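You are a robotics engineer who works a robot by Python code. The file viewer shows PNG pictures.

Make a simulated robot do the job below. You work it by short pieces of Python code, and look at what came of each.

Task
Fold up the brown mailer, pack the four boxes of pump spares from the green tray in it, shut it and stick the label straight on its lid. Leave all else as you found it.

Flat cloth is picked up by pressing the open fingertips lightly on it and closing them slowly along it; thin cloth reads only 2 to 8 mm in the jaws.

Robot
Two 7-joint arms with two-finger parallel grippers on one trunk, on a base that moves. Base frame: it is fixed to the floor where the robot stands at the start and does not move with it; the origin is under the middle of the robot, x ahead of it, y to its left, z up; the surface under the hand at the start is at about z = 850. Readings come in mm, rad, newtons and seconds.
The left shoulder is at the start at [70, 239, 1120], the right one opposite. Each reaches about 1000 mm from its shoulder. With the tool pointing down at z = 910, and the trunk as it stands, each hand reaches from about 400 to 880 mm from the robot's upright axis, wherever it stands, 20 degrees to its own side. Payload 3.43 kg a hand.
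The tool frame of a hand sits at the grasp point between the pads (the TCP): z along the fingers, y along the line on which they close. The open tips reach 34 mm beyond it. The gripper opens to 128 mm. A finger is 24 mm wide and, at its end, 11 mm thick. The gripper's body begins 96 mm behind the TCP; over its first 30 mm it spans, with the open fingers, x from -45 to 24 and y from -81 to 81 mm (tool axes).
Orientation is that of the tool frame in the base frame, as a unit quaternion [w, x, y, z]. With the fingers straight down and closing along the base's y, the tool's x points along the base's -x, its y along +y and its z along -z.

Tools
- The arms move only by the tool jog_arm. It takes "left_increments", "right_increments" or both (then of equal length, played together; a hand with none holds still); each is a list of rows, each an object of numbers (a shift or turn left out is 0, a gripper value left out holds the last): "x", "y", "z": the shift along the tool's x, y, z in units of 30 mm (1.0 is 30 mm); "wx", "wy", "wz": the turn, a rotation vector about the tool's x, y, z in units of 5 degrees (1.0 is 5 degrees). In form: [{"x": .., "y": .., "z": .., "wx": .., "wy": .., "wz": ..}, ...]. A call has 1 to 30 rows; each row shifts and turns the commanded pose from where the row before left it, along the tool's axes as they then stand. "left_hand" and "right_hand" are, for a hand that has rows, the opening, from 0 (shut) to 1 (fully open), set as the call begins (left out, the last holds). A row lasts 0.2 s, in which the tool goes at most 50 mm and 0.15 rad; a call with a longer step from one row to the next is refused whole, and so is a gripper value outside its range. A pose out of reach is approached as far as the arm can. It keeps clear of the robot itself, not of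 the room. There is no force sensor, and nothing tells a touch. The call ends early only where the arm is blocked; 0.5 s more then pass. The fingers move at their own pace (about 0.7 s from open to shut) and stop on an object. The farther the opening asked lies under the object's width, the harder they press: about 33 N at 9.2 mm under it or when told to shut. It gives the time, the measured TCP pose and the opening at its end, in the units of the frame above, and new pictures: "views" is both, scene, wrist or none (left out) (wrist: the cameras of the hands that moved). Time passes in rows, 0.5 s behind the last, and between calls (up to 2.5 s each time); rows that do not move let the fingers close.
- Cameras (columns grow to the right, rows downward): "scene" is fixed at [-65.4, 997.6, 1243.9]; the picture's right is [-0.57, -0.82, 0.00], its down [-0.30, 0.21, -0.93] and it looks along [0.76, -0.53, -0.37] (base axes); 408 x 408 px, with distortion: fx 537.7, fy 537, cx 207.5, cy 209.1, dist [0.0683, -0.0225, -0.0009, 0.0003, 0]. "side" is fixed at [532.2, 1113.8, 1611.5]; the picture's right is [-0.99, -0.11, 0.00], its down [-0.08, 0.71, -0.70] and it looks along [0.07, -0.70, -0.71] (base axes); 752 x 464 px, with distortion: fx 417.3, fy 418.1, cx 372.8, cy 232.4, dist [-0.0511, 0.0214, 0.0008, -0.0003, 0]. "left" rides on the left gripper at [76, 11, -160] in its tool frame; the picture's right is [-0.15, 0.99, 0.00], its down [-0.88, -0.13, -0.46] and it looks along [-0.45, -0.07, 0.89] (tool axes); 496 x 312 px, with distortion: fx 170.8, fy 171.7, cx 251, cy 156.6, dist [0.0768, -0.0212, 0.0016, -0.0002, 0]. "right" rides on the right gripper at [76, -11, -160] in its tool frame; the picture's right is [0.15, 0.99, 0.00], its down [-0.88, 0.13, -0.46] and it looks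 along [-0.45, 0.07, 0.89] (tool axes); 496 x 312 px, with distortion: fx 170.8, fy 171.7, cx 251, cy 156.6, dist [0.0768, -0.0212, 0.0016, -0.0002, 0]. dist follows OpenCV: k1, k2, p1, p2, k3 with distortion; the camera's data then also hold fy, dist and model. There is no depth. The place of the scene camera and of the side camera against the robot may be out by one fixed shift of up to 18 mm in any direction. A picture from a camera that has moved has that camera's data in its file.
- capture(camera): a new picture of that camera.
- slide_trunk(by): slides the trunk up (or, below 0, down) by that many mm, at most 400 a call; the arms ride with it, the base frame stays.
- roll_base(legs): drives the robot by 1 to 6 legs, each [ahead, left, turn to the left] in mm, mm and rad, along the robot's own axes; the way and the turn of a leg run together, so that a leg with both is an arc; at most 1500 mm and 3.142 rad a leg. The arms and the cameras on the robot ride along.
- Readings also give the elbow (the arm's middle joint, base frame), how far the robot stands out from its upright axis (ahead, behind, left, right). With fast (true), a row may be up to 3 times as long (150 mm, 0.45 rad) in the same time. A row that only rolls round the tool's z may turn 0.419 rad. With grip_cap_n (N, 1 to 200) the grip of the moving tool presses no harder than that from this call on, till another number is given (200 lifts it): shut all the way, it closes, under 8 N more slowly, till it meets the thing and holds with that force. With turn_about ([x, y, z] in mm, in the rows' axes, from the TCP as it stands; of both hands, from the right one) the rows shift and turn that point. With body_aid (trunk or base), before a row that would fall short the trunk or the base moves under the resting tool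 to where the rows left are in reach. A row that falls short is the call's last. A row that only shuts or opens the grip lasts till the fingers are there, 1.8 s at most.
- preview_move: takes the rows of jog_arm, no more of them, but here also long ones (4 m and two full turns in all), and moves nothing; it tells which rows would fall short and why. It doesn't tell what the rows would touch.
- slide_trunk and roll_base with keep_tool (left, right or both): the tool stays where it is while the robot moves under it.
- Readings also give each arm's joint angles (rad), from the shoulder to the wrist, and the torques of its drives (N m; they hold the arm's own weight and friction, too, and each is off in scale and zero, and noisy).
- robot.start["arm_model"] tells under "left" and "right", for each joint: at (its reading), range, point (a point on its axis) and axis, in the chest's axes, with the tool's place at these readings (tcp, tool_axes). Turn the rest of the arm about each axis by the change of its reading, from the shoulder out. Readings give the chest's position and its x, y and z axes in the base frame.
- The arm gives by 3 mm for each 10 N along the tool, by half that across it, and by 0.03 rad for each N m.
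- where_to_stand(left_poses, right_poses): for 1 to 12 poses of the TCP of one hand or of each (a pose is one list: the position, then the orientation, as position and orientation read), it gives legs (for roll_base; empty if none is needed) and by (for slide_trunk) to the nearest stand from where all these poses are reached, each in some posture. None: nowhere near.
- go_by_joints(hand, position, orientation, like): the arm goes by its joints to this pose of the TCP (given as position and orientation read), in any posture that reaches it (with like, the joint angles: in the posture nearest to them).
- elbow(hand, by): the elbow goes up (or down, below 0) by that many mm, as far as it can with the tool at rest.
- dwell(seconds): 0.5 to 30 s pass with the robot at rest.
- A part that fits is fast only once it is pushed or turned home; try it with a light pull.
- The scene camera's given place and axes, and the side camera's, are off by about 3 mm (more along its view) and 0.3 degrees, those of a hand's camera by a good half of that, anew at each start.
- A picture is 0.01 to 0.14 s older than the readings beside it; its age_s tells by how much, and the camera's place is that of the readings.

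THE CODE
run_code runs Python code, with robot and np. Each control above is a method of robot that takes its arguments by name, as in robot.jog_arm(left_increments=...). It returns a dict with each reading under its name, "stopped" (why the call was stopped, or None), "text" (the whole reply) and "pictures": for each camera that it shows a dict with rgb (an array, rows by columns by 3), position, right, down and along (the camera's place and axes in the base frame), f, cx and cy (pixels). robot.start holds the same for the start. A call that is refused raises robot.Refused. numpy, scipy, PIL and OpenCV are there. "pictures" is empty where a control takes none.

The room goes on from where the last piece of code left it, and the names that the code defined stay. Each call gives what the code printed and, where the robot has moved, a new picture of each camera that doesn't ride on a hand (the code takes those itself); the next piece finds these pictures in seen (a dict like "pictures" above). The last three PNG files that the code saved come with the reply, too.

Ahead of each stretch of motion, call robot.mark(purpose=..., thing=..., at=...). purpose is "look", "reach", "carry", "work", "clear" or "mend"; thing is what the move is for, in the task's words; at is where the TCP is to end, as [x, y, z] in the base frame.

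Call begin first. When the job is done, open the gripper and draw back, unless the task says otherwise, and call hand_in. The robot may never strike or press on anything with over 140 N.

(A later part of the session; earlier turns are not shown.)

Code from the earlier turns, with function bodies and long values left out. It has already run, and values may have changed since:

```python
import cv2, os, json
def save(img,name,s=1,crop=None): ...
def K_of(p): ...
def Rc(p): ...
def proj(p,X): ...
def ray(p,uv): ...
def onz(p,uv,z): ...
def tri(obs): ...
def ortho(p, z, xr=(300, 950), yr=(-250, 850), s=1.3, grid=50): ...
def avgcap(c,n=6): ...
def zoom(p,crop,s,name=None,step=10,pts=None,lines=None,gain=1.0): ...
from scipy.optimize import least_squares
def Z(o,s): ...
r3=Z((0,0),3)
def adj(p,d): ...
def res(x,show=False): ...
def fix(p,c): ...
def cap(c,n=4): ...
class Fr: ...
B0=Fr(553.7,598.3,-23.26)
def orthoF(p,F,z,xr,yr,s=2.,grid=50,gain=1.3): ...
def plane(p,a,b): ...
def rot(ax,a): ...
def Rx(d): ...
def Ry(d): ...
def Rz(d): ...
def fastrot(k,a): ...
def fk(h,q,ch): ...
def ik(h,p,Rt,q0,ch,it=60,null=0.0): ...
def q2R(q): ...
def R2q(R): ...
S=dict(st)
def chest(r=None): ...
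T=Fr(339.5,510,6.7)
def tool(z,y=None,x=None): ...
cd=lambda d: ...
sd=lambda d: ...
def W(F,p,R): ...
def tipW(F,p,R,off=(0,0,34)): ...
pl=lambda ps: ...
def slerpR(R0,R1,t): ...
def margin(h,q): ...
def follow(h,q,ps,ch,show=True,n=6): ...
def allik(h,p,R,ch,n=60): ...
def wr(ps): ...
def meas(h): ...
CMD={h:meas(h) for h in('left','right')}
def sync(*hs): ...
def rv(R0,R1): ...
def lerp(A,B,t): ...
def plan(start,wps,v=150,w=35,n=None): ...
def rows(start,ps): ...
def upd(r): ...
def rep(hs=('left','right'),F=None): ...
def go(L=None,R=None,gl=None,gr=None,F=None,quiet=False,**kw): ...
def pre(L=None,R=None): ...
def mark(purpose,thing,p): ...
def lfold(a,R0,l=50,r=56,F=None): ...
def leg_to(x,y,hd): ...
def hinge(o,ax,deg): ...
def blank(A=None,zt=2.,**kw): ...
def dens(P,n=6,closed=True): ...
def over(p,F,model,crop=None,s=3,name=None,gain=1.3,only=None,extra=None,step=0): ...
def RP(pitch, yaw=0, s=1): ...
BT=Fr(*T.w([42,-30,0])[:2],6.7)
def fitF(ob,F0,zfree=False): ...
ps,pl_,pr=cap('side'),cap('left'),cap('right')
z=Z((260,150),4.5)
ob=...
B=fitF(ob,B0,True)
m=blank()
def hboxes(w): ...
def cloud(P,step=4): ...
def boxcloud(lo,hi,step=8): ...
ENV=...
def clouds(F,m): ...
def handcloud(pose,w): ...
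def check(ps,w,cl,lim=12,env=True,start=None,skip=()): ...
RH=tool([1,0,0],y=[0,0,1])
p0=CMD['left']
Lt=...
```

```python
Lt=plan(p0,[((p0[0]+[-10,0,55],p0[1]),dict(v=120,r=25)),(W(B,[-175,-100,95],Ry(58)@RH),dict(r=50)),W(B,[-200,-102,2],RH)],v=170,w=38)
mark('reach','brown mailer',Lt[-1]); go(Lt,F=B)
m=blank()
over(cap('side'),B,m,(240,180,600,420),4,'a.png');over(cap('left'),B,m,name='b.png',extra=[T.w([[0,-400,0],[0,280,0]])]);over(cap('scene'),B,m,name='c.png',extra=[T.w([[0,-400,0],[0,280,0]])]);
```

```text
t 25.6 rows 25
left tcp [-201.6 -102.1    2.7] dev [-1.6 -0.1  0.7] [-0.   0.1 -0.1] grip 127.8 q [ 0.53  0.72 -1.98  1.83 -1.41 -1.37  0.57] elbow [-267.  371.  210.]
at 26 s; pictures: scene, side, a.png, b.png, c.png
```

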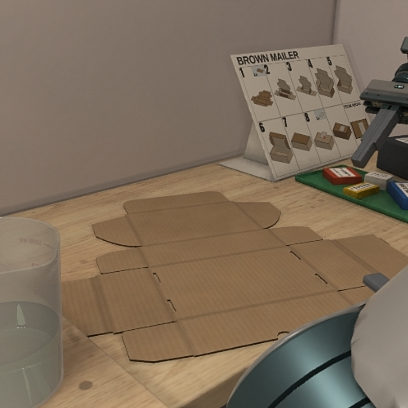

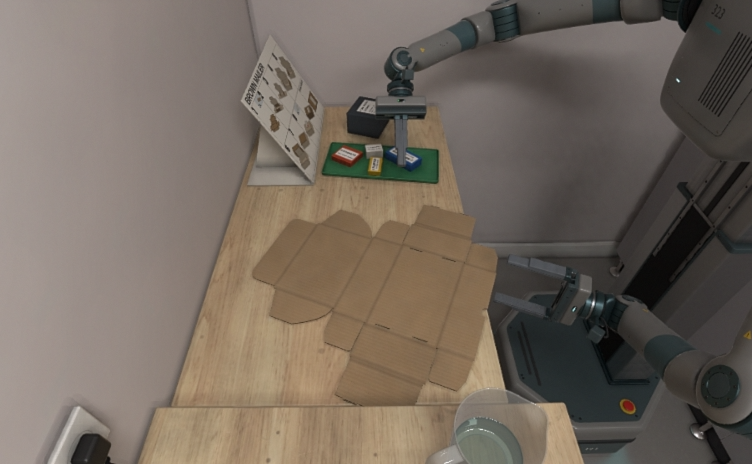

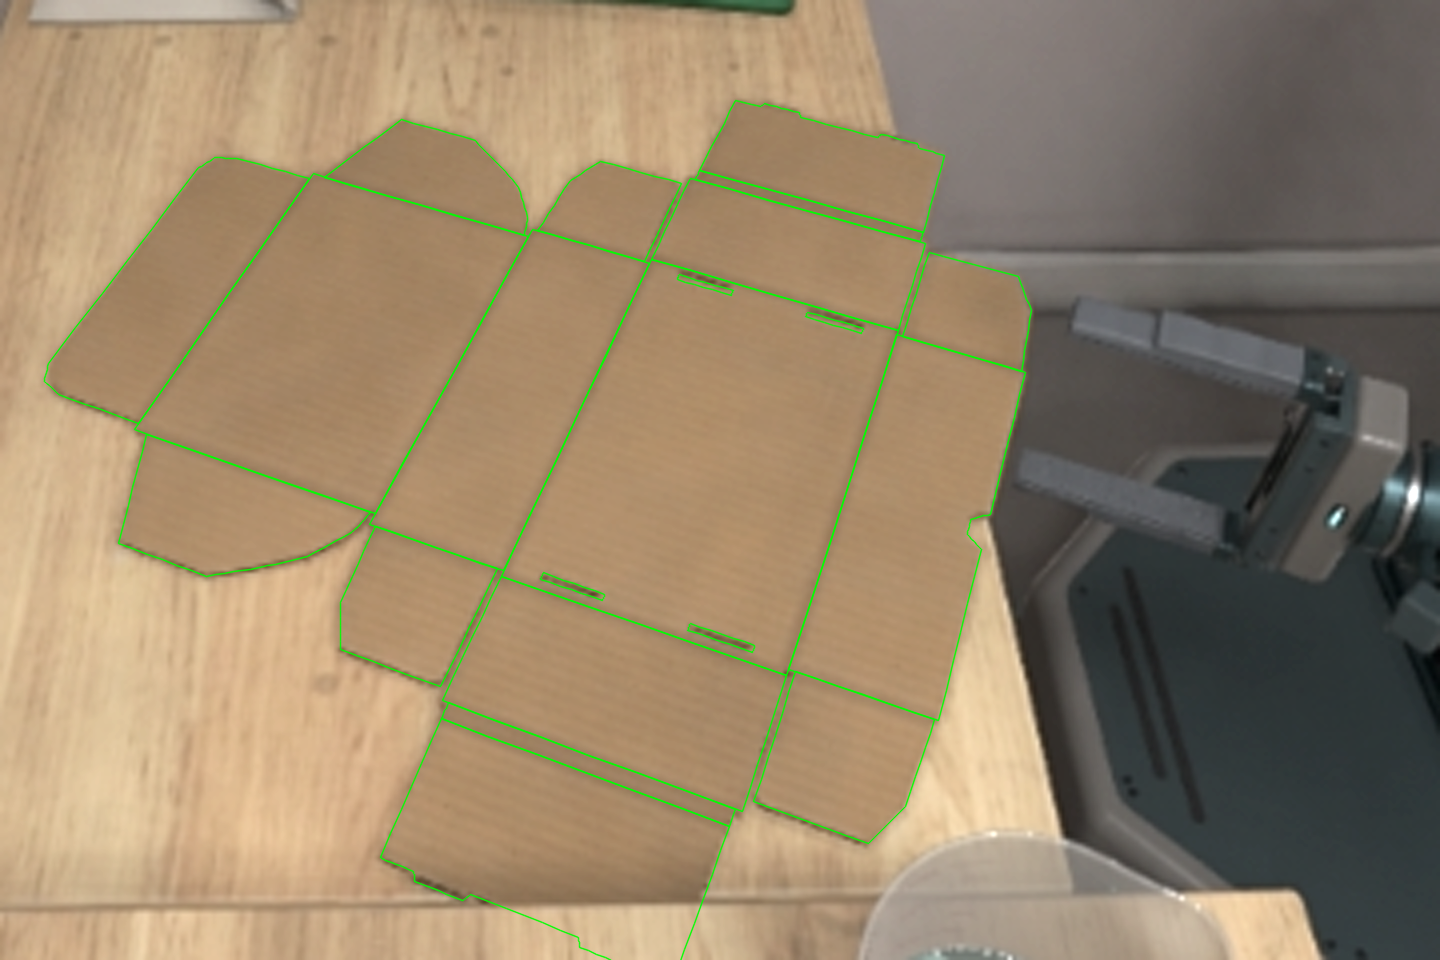

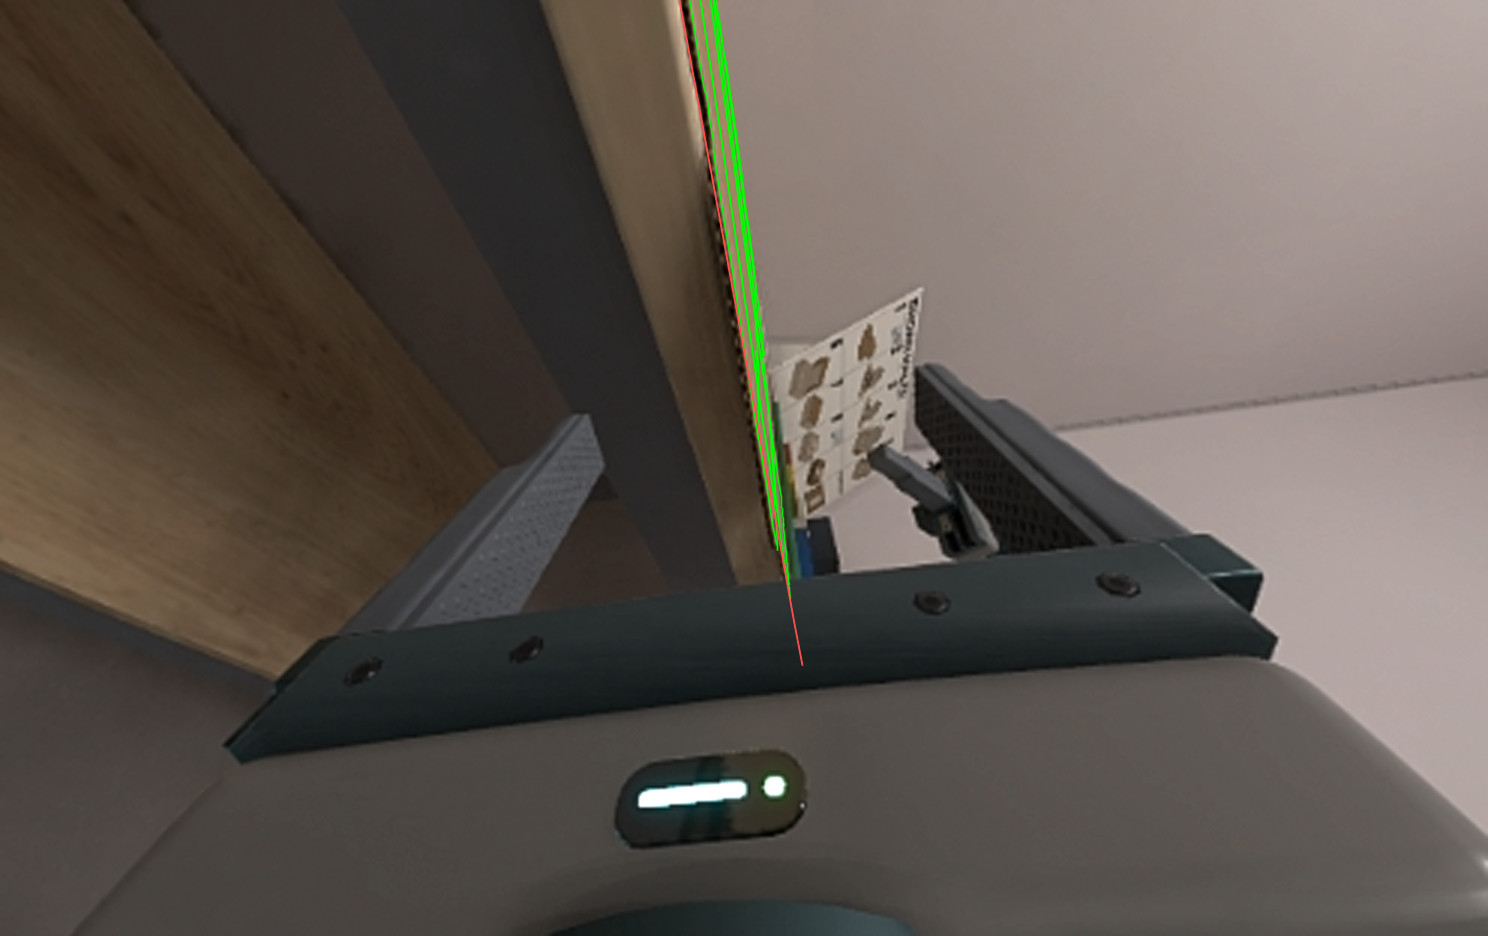

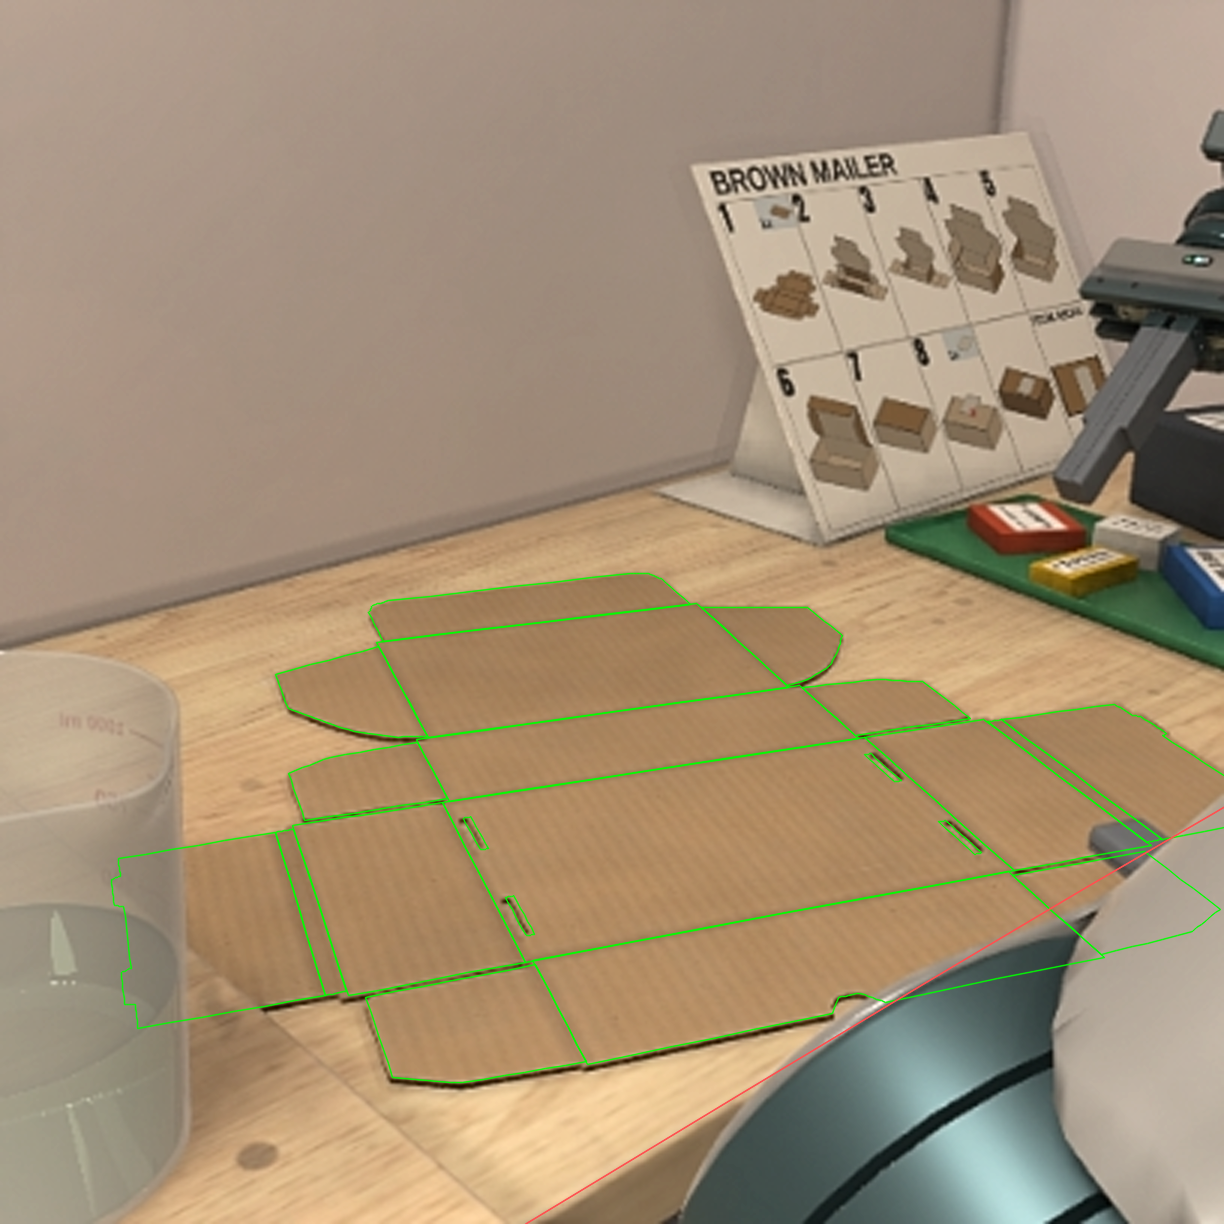

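```python
CARD=cap('scene',16); zoom(CARD,(225,40,385,190),8,'card.png',step=0,gain=1.4)
Lt=plan(CMD['left'],[W(B,[-157.5,-102,1.2],RH)],v=55)
mark('reach','brown mailer',Lt[-1]); go(Lt,gl=.22,F=B)
go([CMD['left']],gl=0,F=B)
print(np.array(S['left_joint torques']))
over(cap('left'),B,blank(),name='b.png',only=[]);
```

```text
t 27.0 rows 5
left tcp [-158.5 -103.3    2.4] dev [-1.  -1.3  1.2] [-0.1 -0.   0.1] grip 28.1 q [ 0.58  0.68 -1.95  1.79 -1.35 -1.33  0.59] elbow [-247.  359.  210.]
t 27.6 rows 1
left tcp [-158.4 -102.9    2.5] dev [-0.9 -0.9  1.3] [-0.1  0.1 -0.1] grip 2.3 q [ 0.58  0.68 -1.95  1.79 -1.35 -1.32  0.59] elbow [-244.  358.  210.]
[11.77  8.39  3.72  6.78 -0.4  -0.56  0.2 ]
at 28 s; pictures: scene, side, card.png, b.png
```

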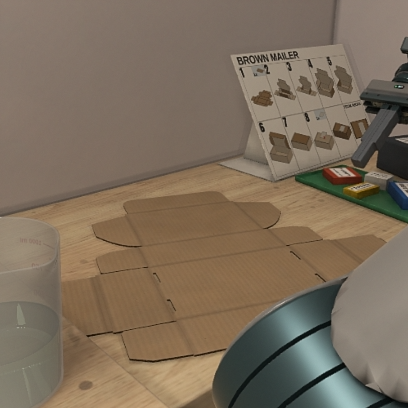

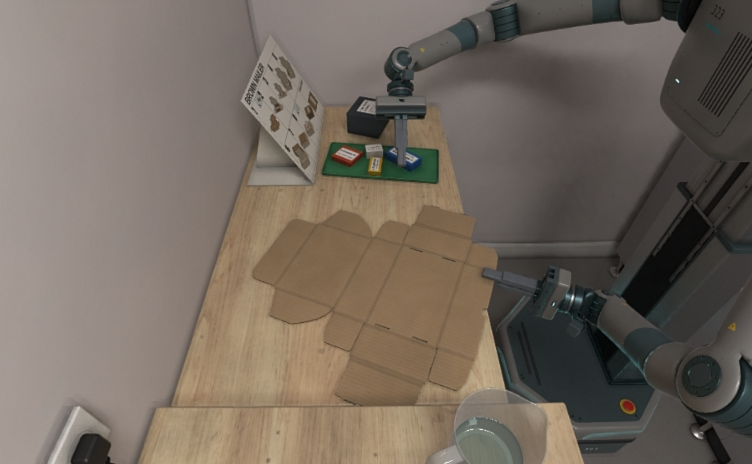

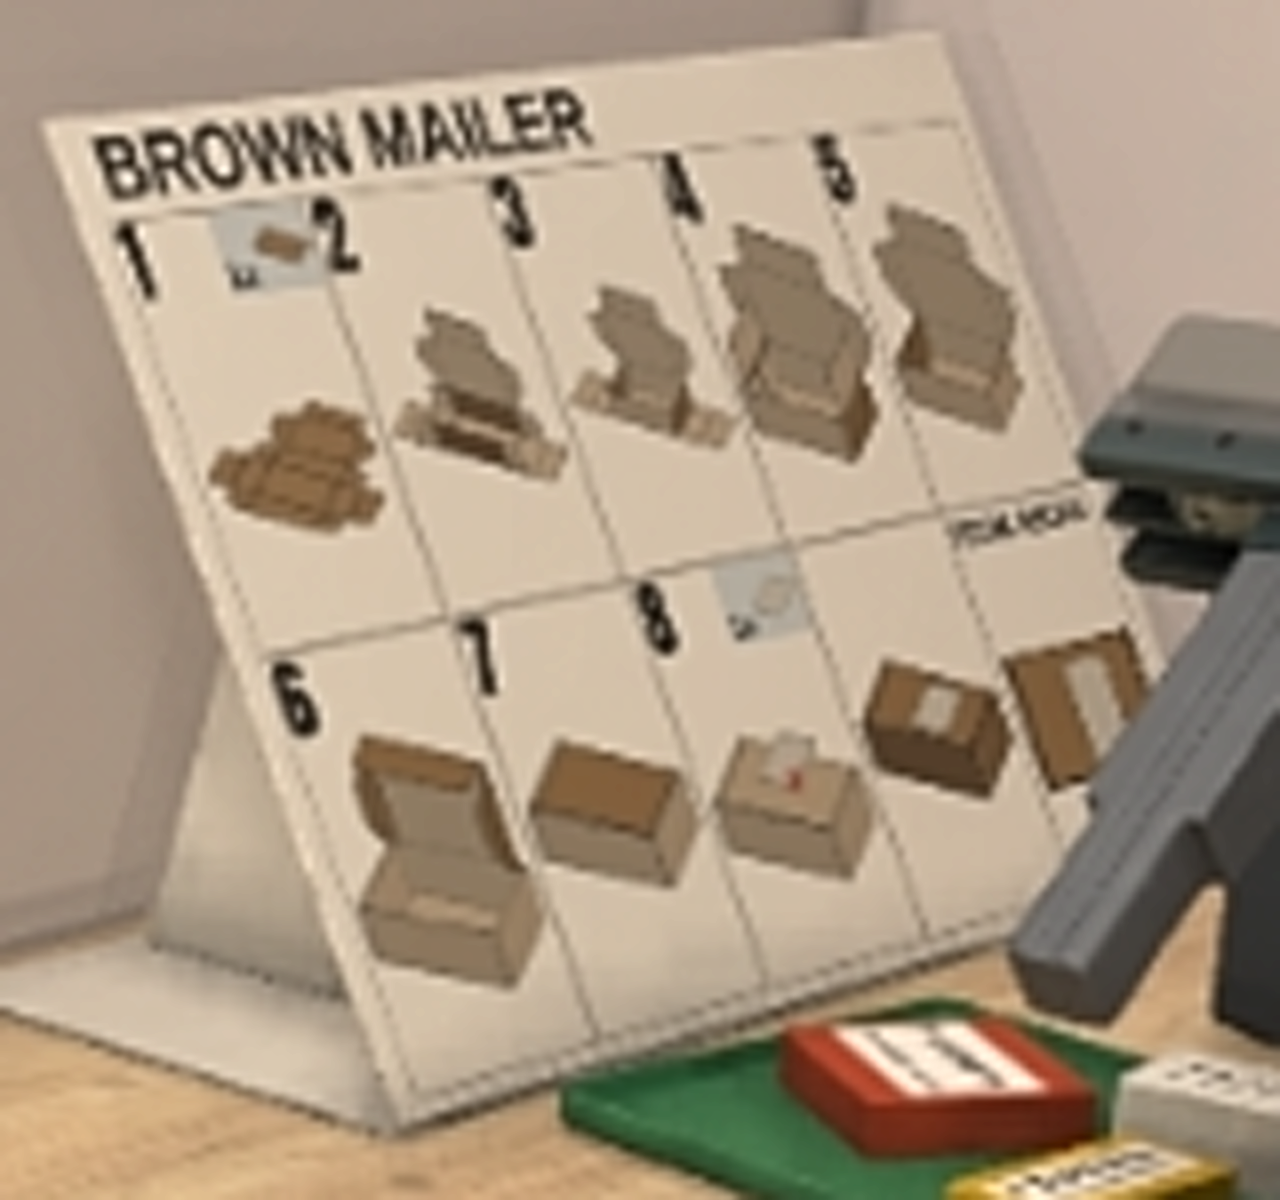

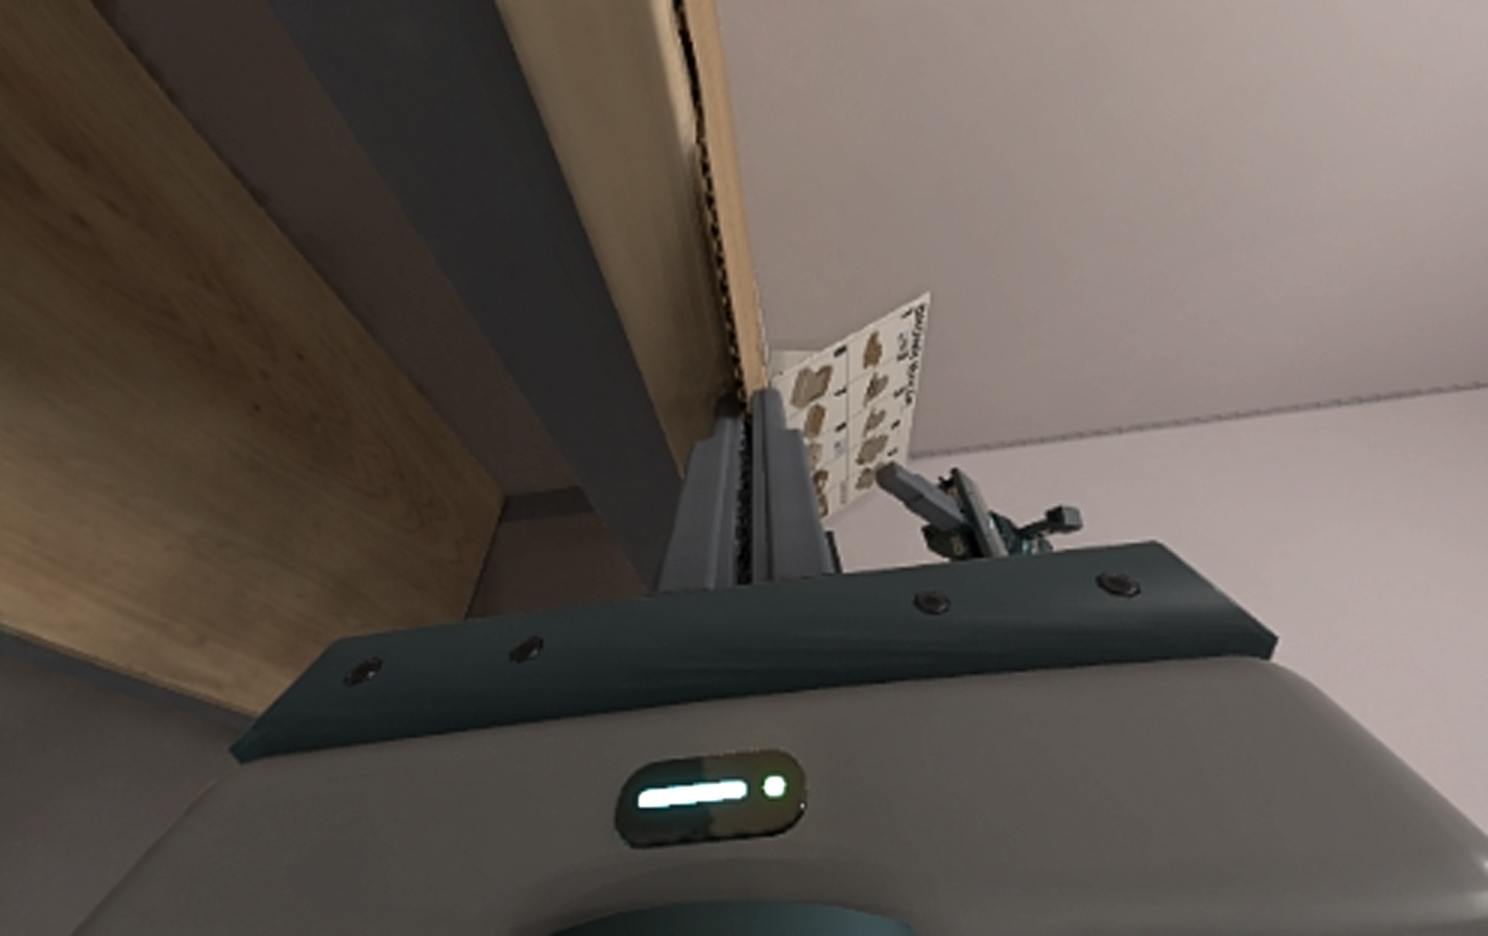

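```python
G=(B.l(CMD['left'][0]),B.R.T@CMD['left'][1])
Lt=plan(CMD['left'],[W(BT,G[0]+[0,0,.5],G[1])],v=65,w=12)
if pre(Lt):
    mark('carry','brown mailer',Lt[-1]); go(Lt,F=BT)
    over(cap('side'),BT,blank(),(260,150,560,400),4.5,'a.png');over(cap('right'),BT,blank(),name='c.png')
```

```text
preview: every row is in reach
t 30.7 rows 13
left tcp [-157.1 -103.8    3.7] dev [ 0.4 -1.8  2. ] [0.1 0.3 0. ] grip 2.3 q [ 0.28  0.26 -1.75  1.67 -1.31 -1.7   0.2 ] elbow [-319.  188.  103.]
at 31 s; pictures: scene, side, a.png, c.png
```

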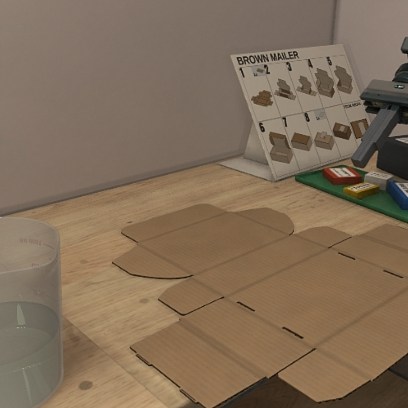

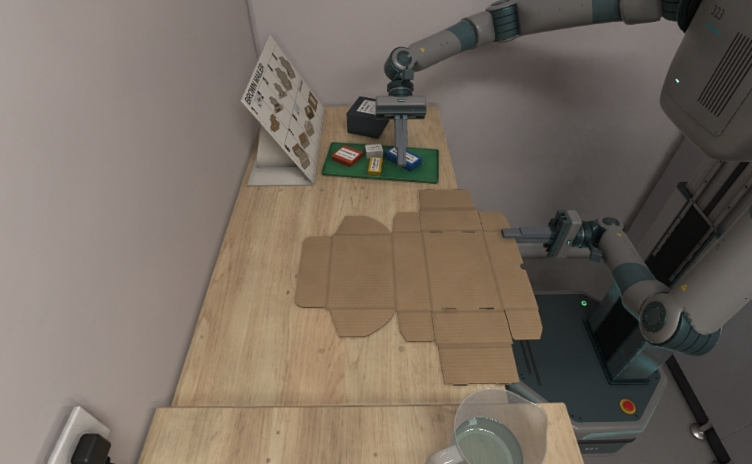

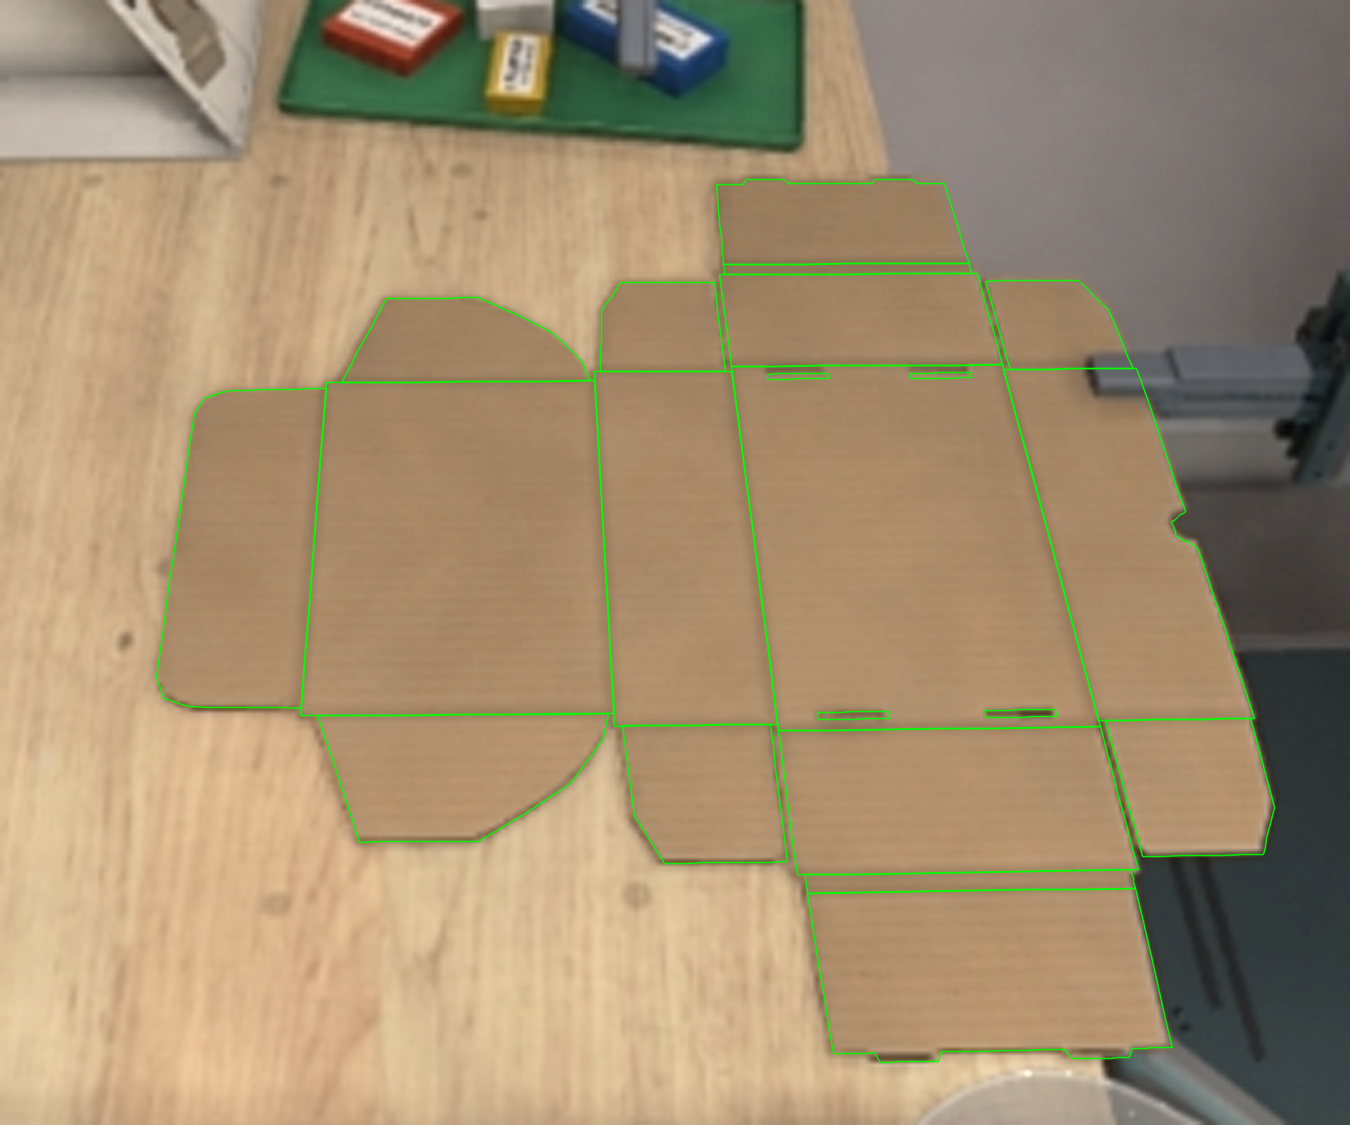

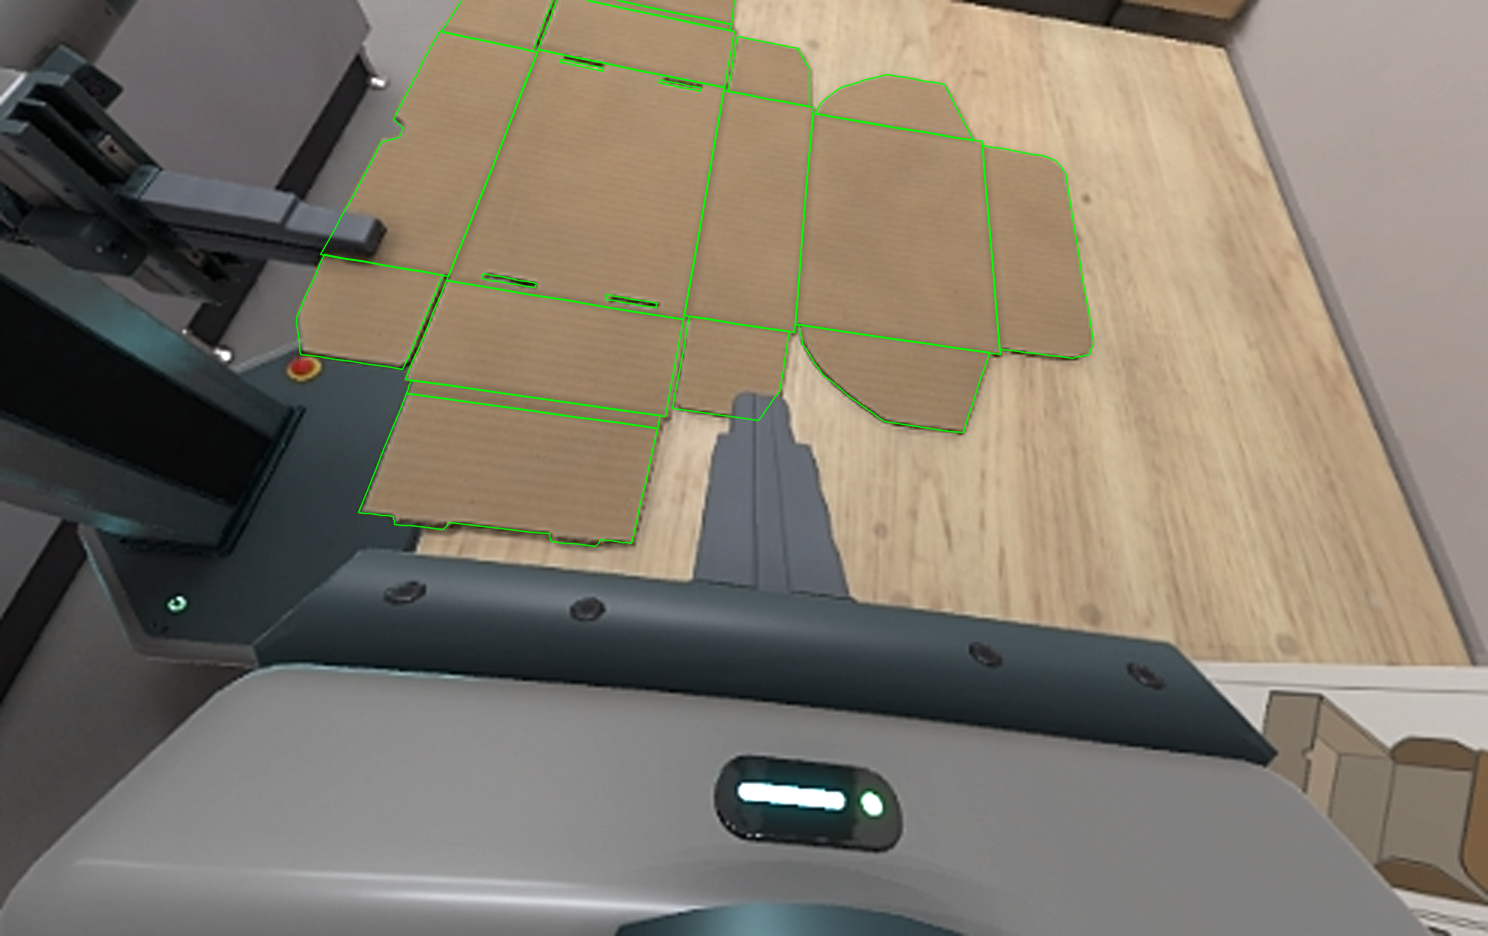

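```python
B=BT
def arc(F,pose,o,ax,angs,dz=0):
    p,R=F.l(pose[0]),F.R.T@pose[1]; o=np.array(o,float); out=[]
    for a_ in angs:
        Q=rot(ax,np.radians(a_)); out.append(W(F,o+Q@(p-o)+[0,0,dz],Q@R))
    return out
L0=CMD['left']
wp=arc(B,L0,[-76.5,0,1.2],[0,1,0],list(range(5,121,5)),dz=-.5)
Lt=plan(L0,wp,v=120,w=30)
Lb=plan(Lt[-1],arc(B,L0,[-76.5,0,1.2],[0,1,0],range(115,89,-5),dz=-.5),v=120,w=28)
print(len(Lt),len(Lb))
if pre(Lt+Lb):
    mark('work','front wall of the brown mailer',Lb[-1]); go(Lt+Lb,F=B)
    m=blank(front=90)
    over(cap('side'),B,m,(260,150,560,400),4.5,'a.png');over(cap('right'),B,m,name='c.png')
```

```text
22 7
preview: every row is in reach
t 37.3 rows 29
left tcp [ -76.4 -101.4   83.4] dev [-0.4  0.6  1.7] [-0.3 -0.2  0.4] grip 2.7 q [ 1.04  0.3  -1.47  1.92  1.06 -1.68  0.01] elbow [-67. 206. 300.]
at 37 s; pictures: scene, side, a.png, c.png
```

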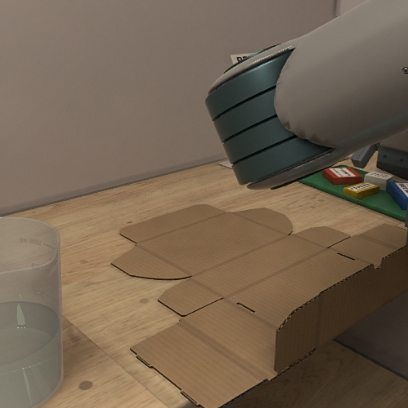

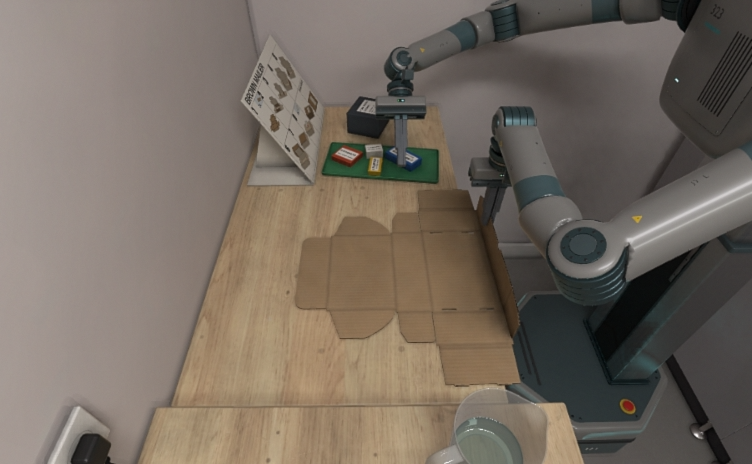

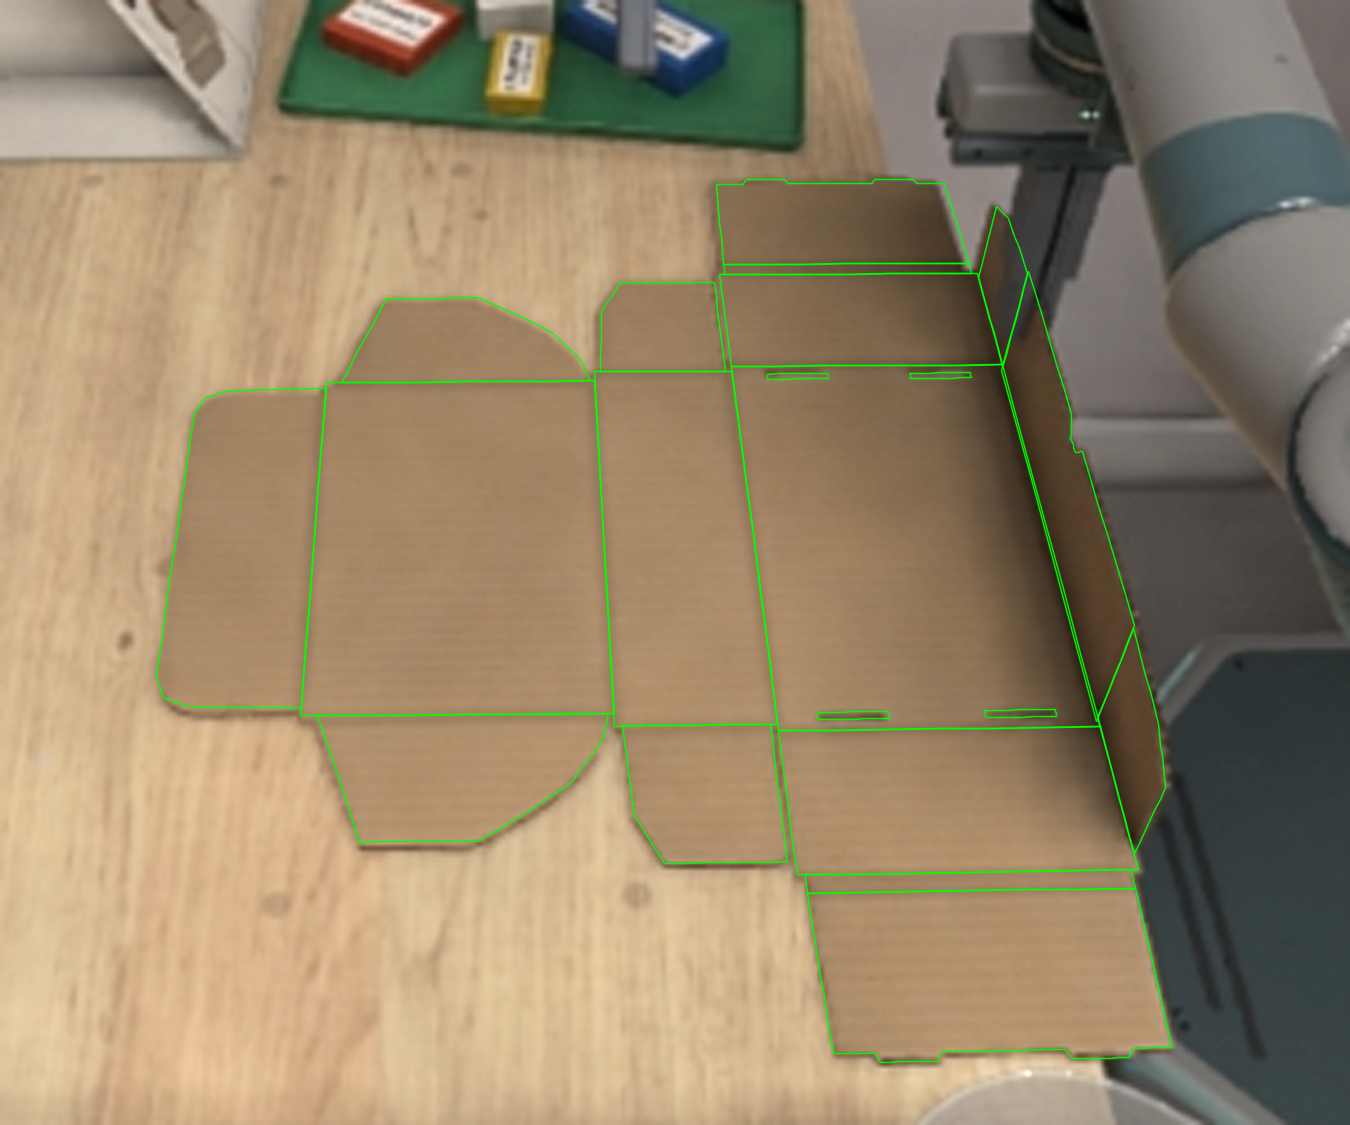

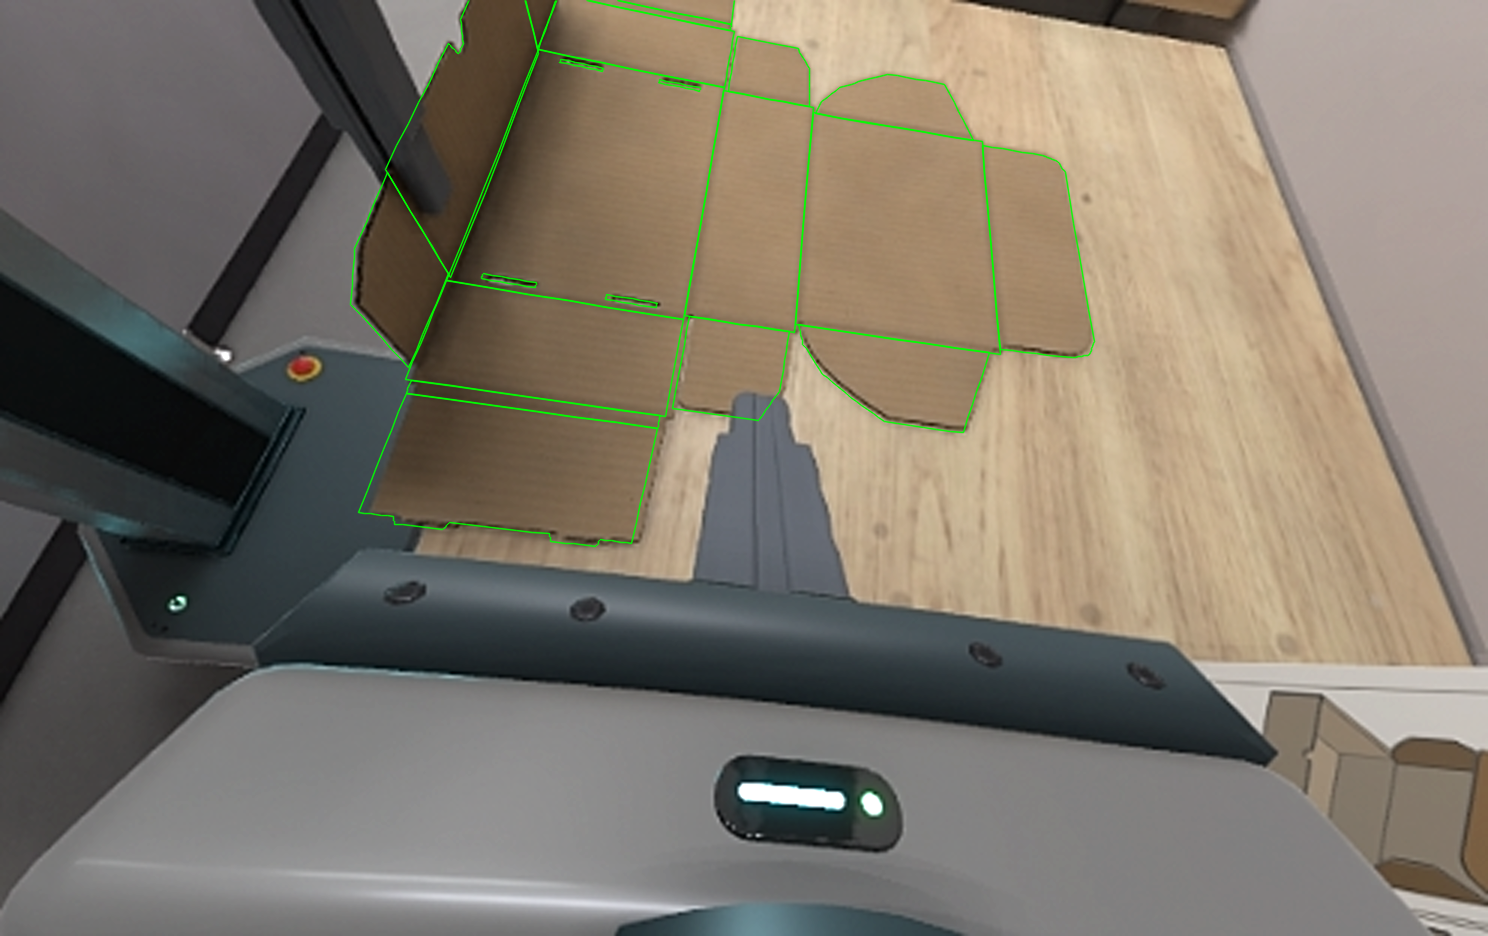

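```python
L90=CMD['left']
Lt=plan(L90,arc(B,L90,[0,270,0],[-1,0,0],[3,6,9.5]),v=45,w=8)
Rt=plan(CMD['right'],[tipW(B,[168,-190,22],RP(28))],v=70,w=15)
def rolled(m,deg,l0=270):
    Q=rot([-1,0,0],np.radians(deg)); o=np.array([0,l0,0]); return {k:(P-o)@Q.T+o for k,P in m.items()}
mr=rolled(blank(front=90),9.5)
check(Rt+[tipW(B,[168,-95,15],RP(28))],0,clouds(B,mr),lim=20)
print(len(Lt),len(Rt))
if pre(Lt,Rt):
    mark('work','brown mailer',Lt[-1]); go(Lt,Rt,F=B)
    over(cap('side'),B,mr,(260,150,560,400),4.5,'a.png');over(cap('right'),B,mr,name='c.png');over(cap('scene'),B,mr,name='b.png')
```

```text
close: {'sbox/items': (2.6, 9), 'tip+/table': (4.8, 10), 'tip-/table': (4.8, 10), 'rail/s2R': (14.3, 10), 'hous/s2R': (10.9, 10), 'fin+/wR': (13.0, 10), 'fin-/wR': (17.2, 10), 'fin-/eBR': (10.6, 10), 'rail/s1R': (16.5, 10)}
9 10
preview: every row is in reach
t 39.7 rows 10
left tcp [-75.4 -84.4 141.6] dev [ 0.6 -1.  -0.4] [ 0.2 -0.   0.2] grip 2.7 q [ 1.06  0.42 -1.35  2.07  1.15 -1.62 -0.01] elbow [-75. 258. 316.]
right tcp [ 165.7 -218.1   39.9] dev [-2.3  1.9  1.9] [-0.1  0.1  0.1] grip 0.0 q [ 0.92  0.43 -1.13  0.77 -0.91  1.17 -1.74] elbow [-105. -519.  279.]
at 40 s; pictures: scene, side, a.png, c.png, b.png
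```

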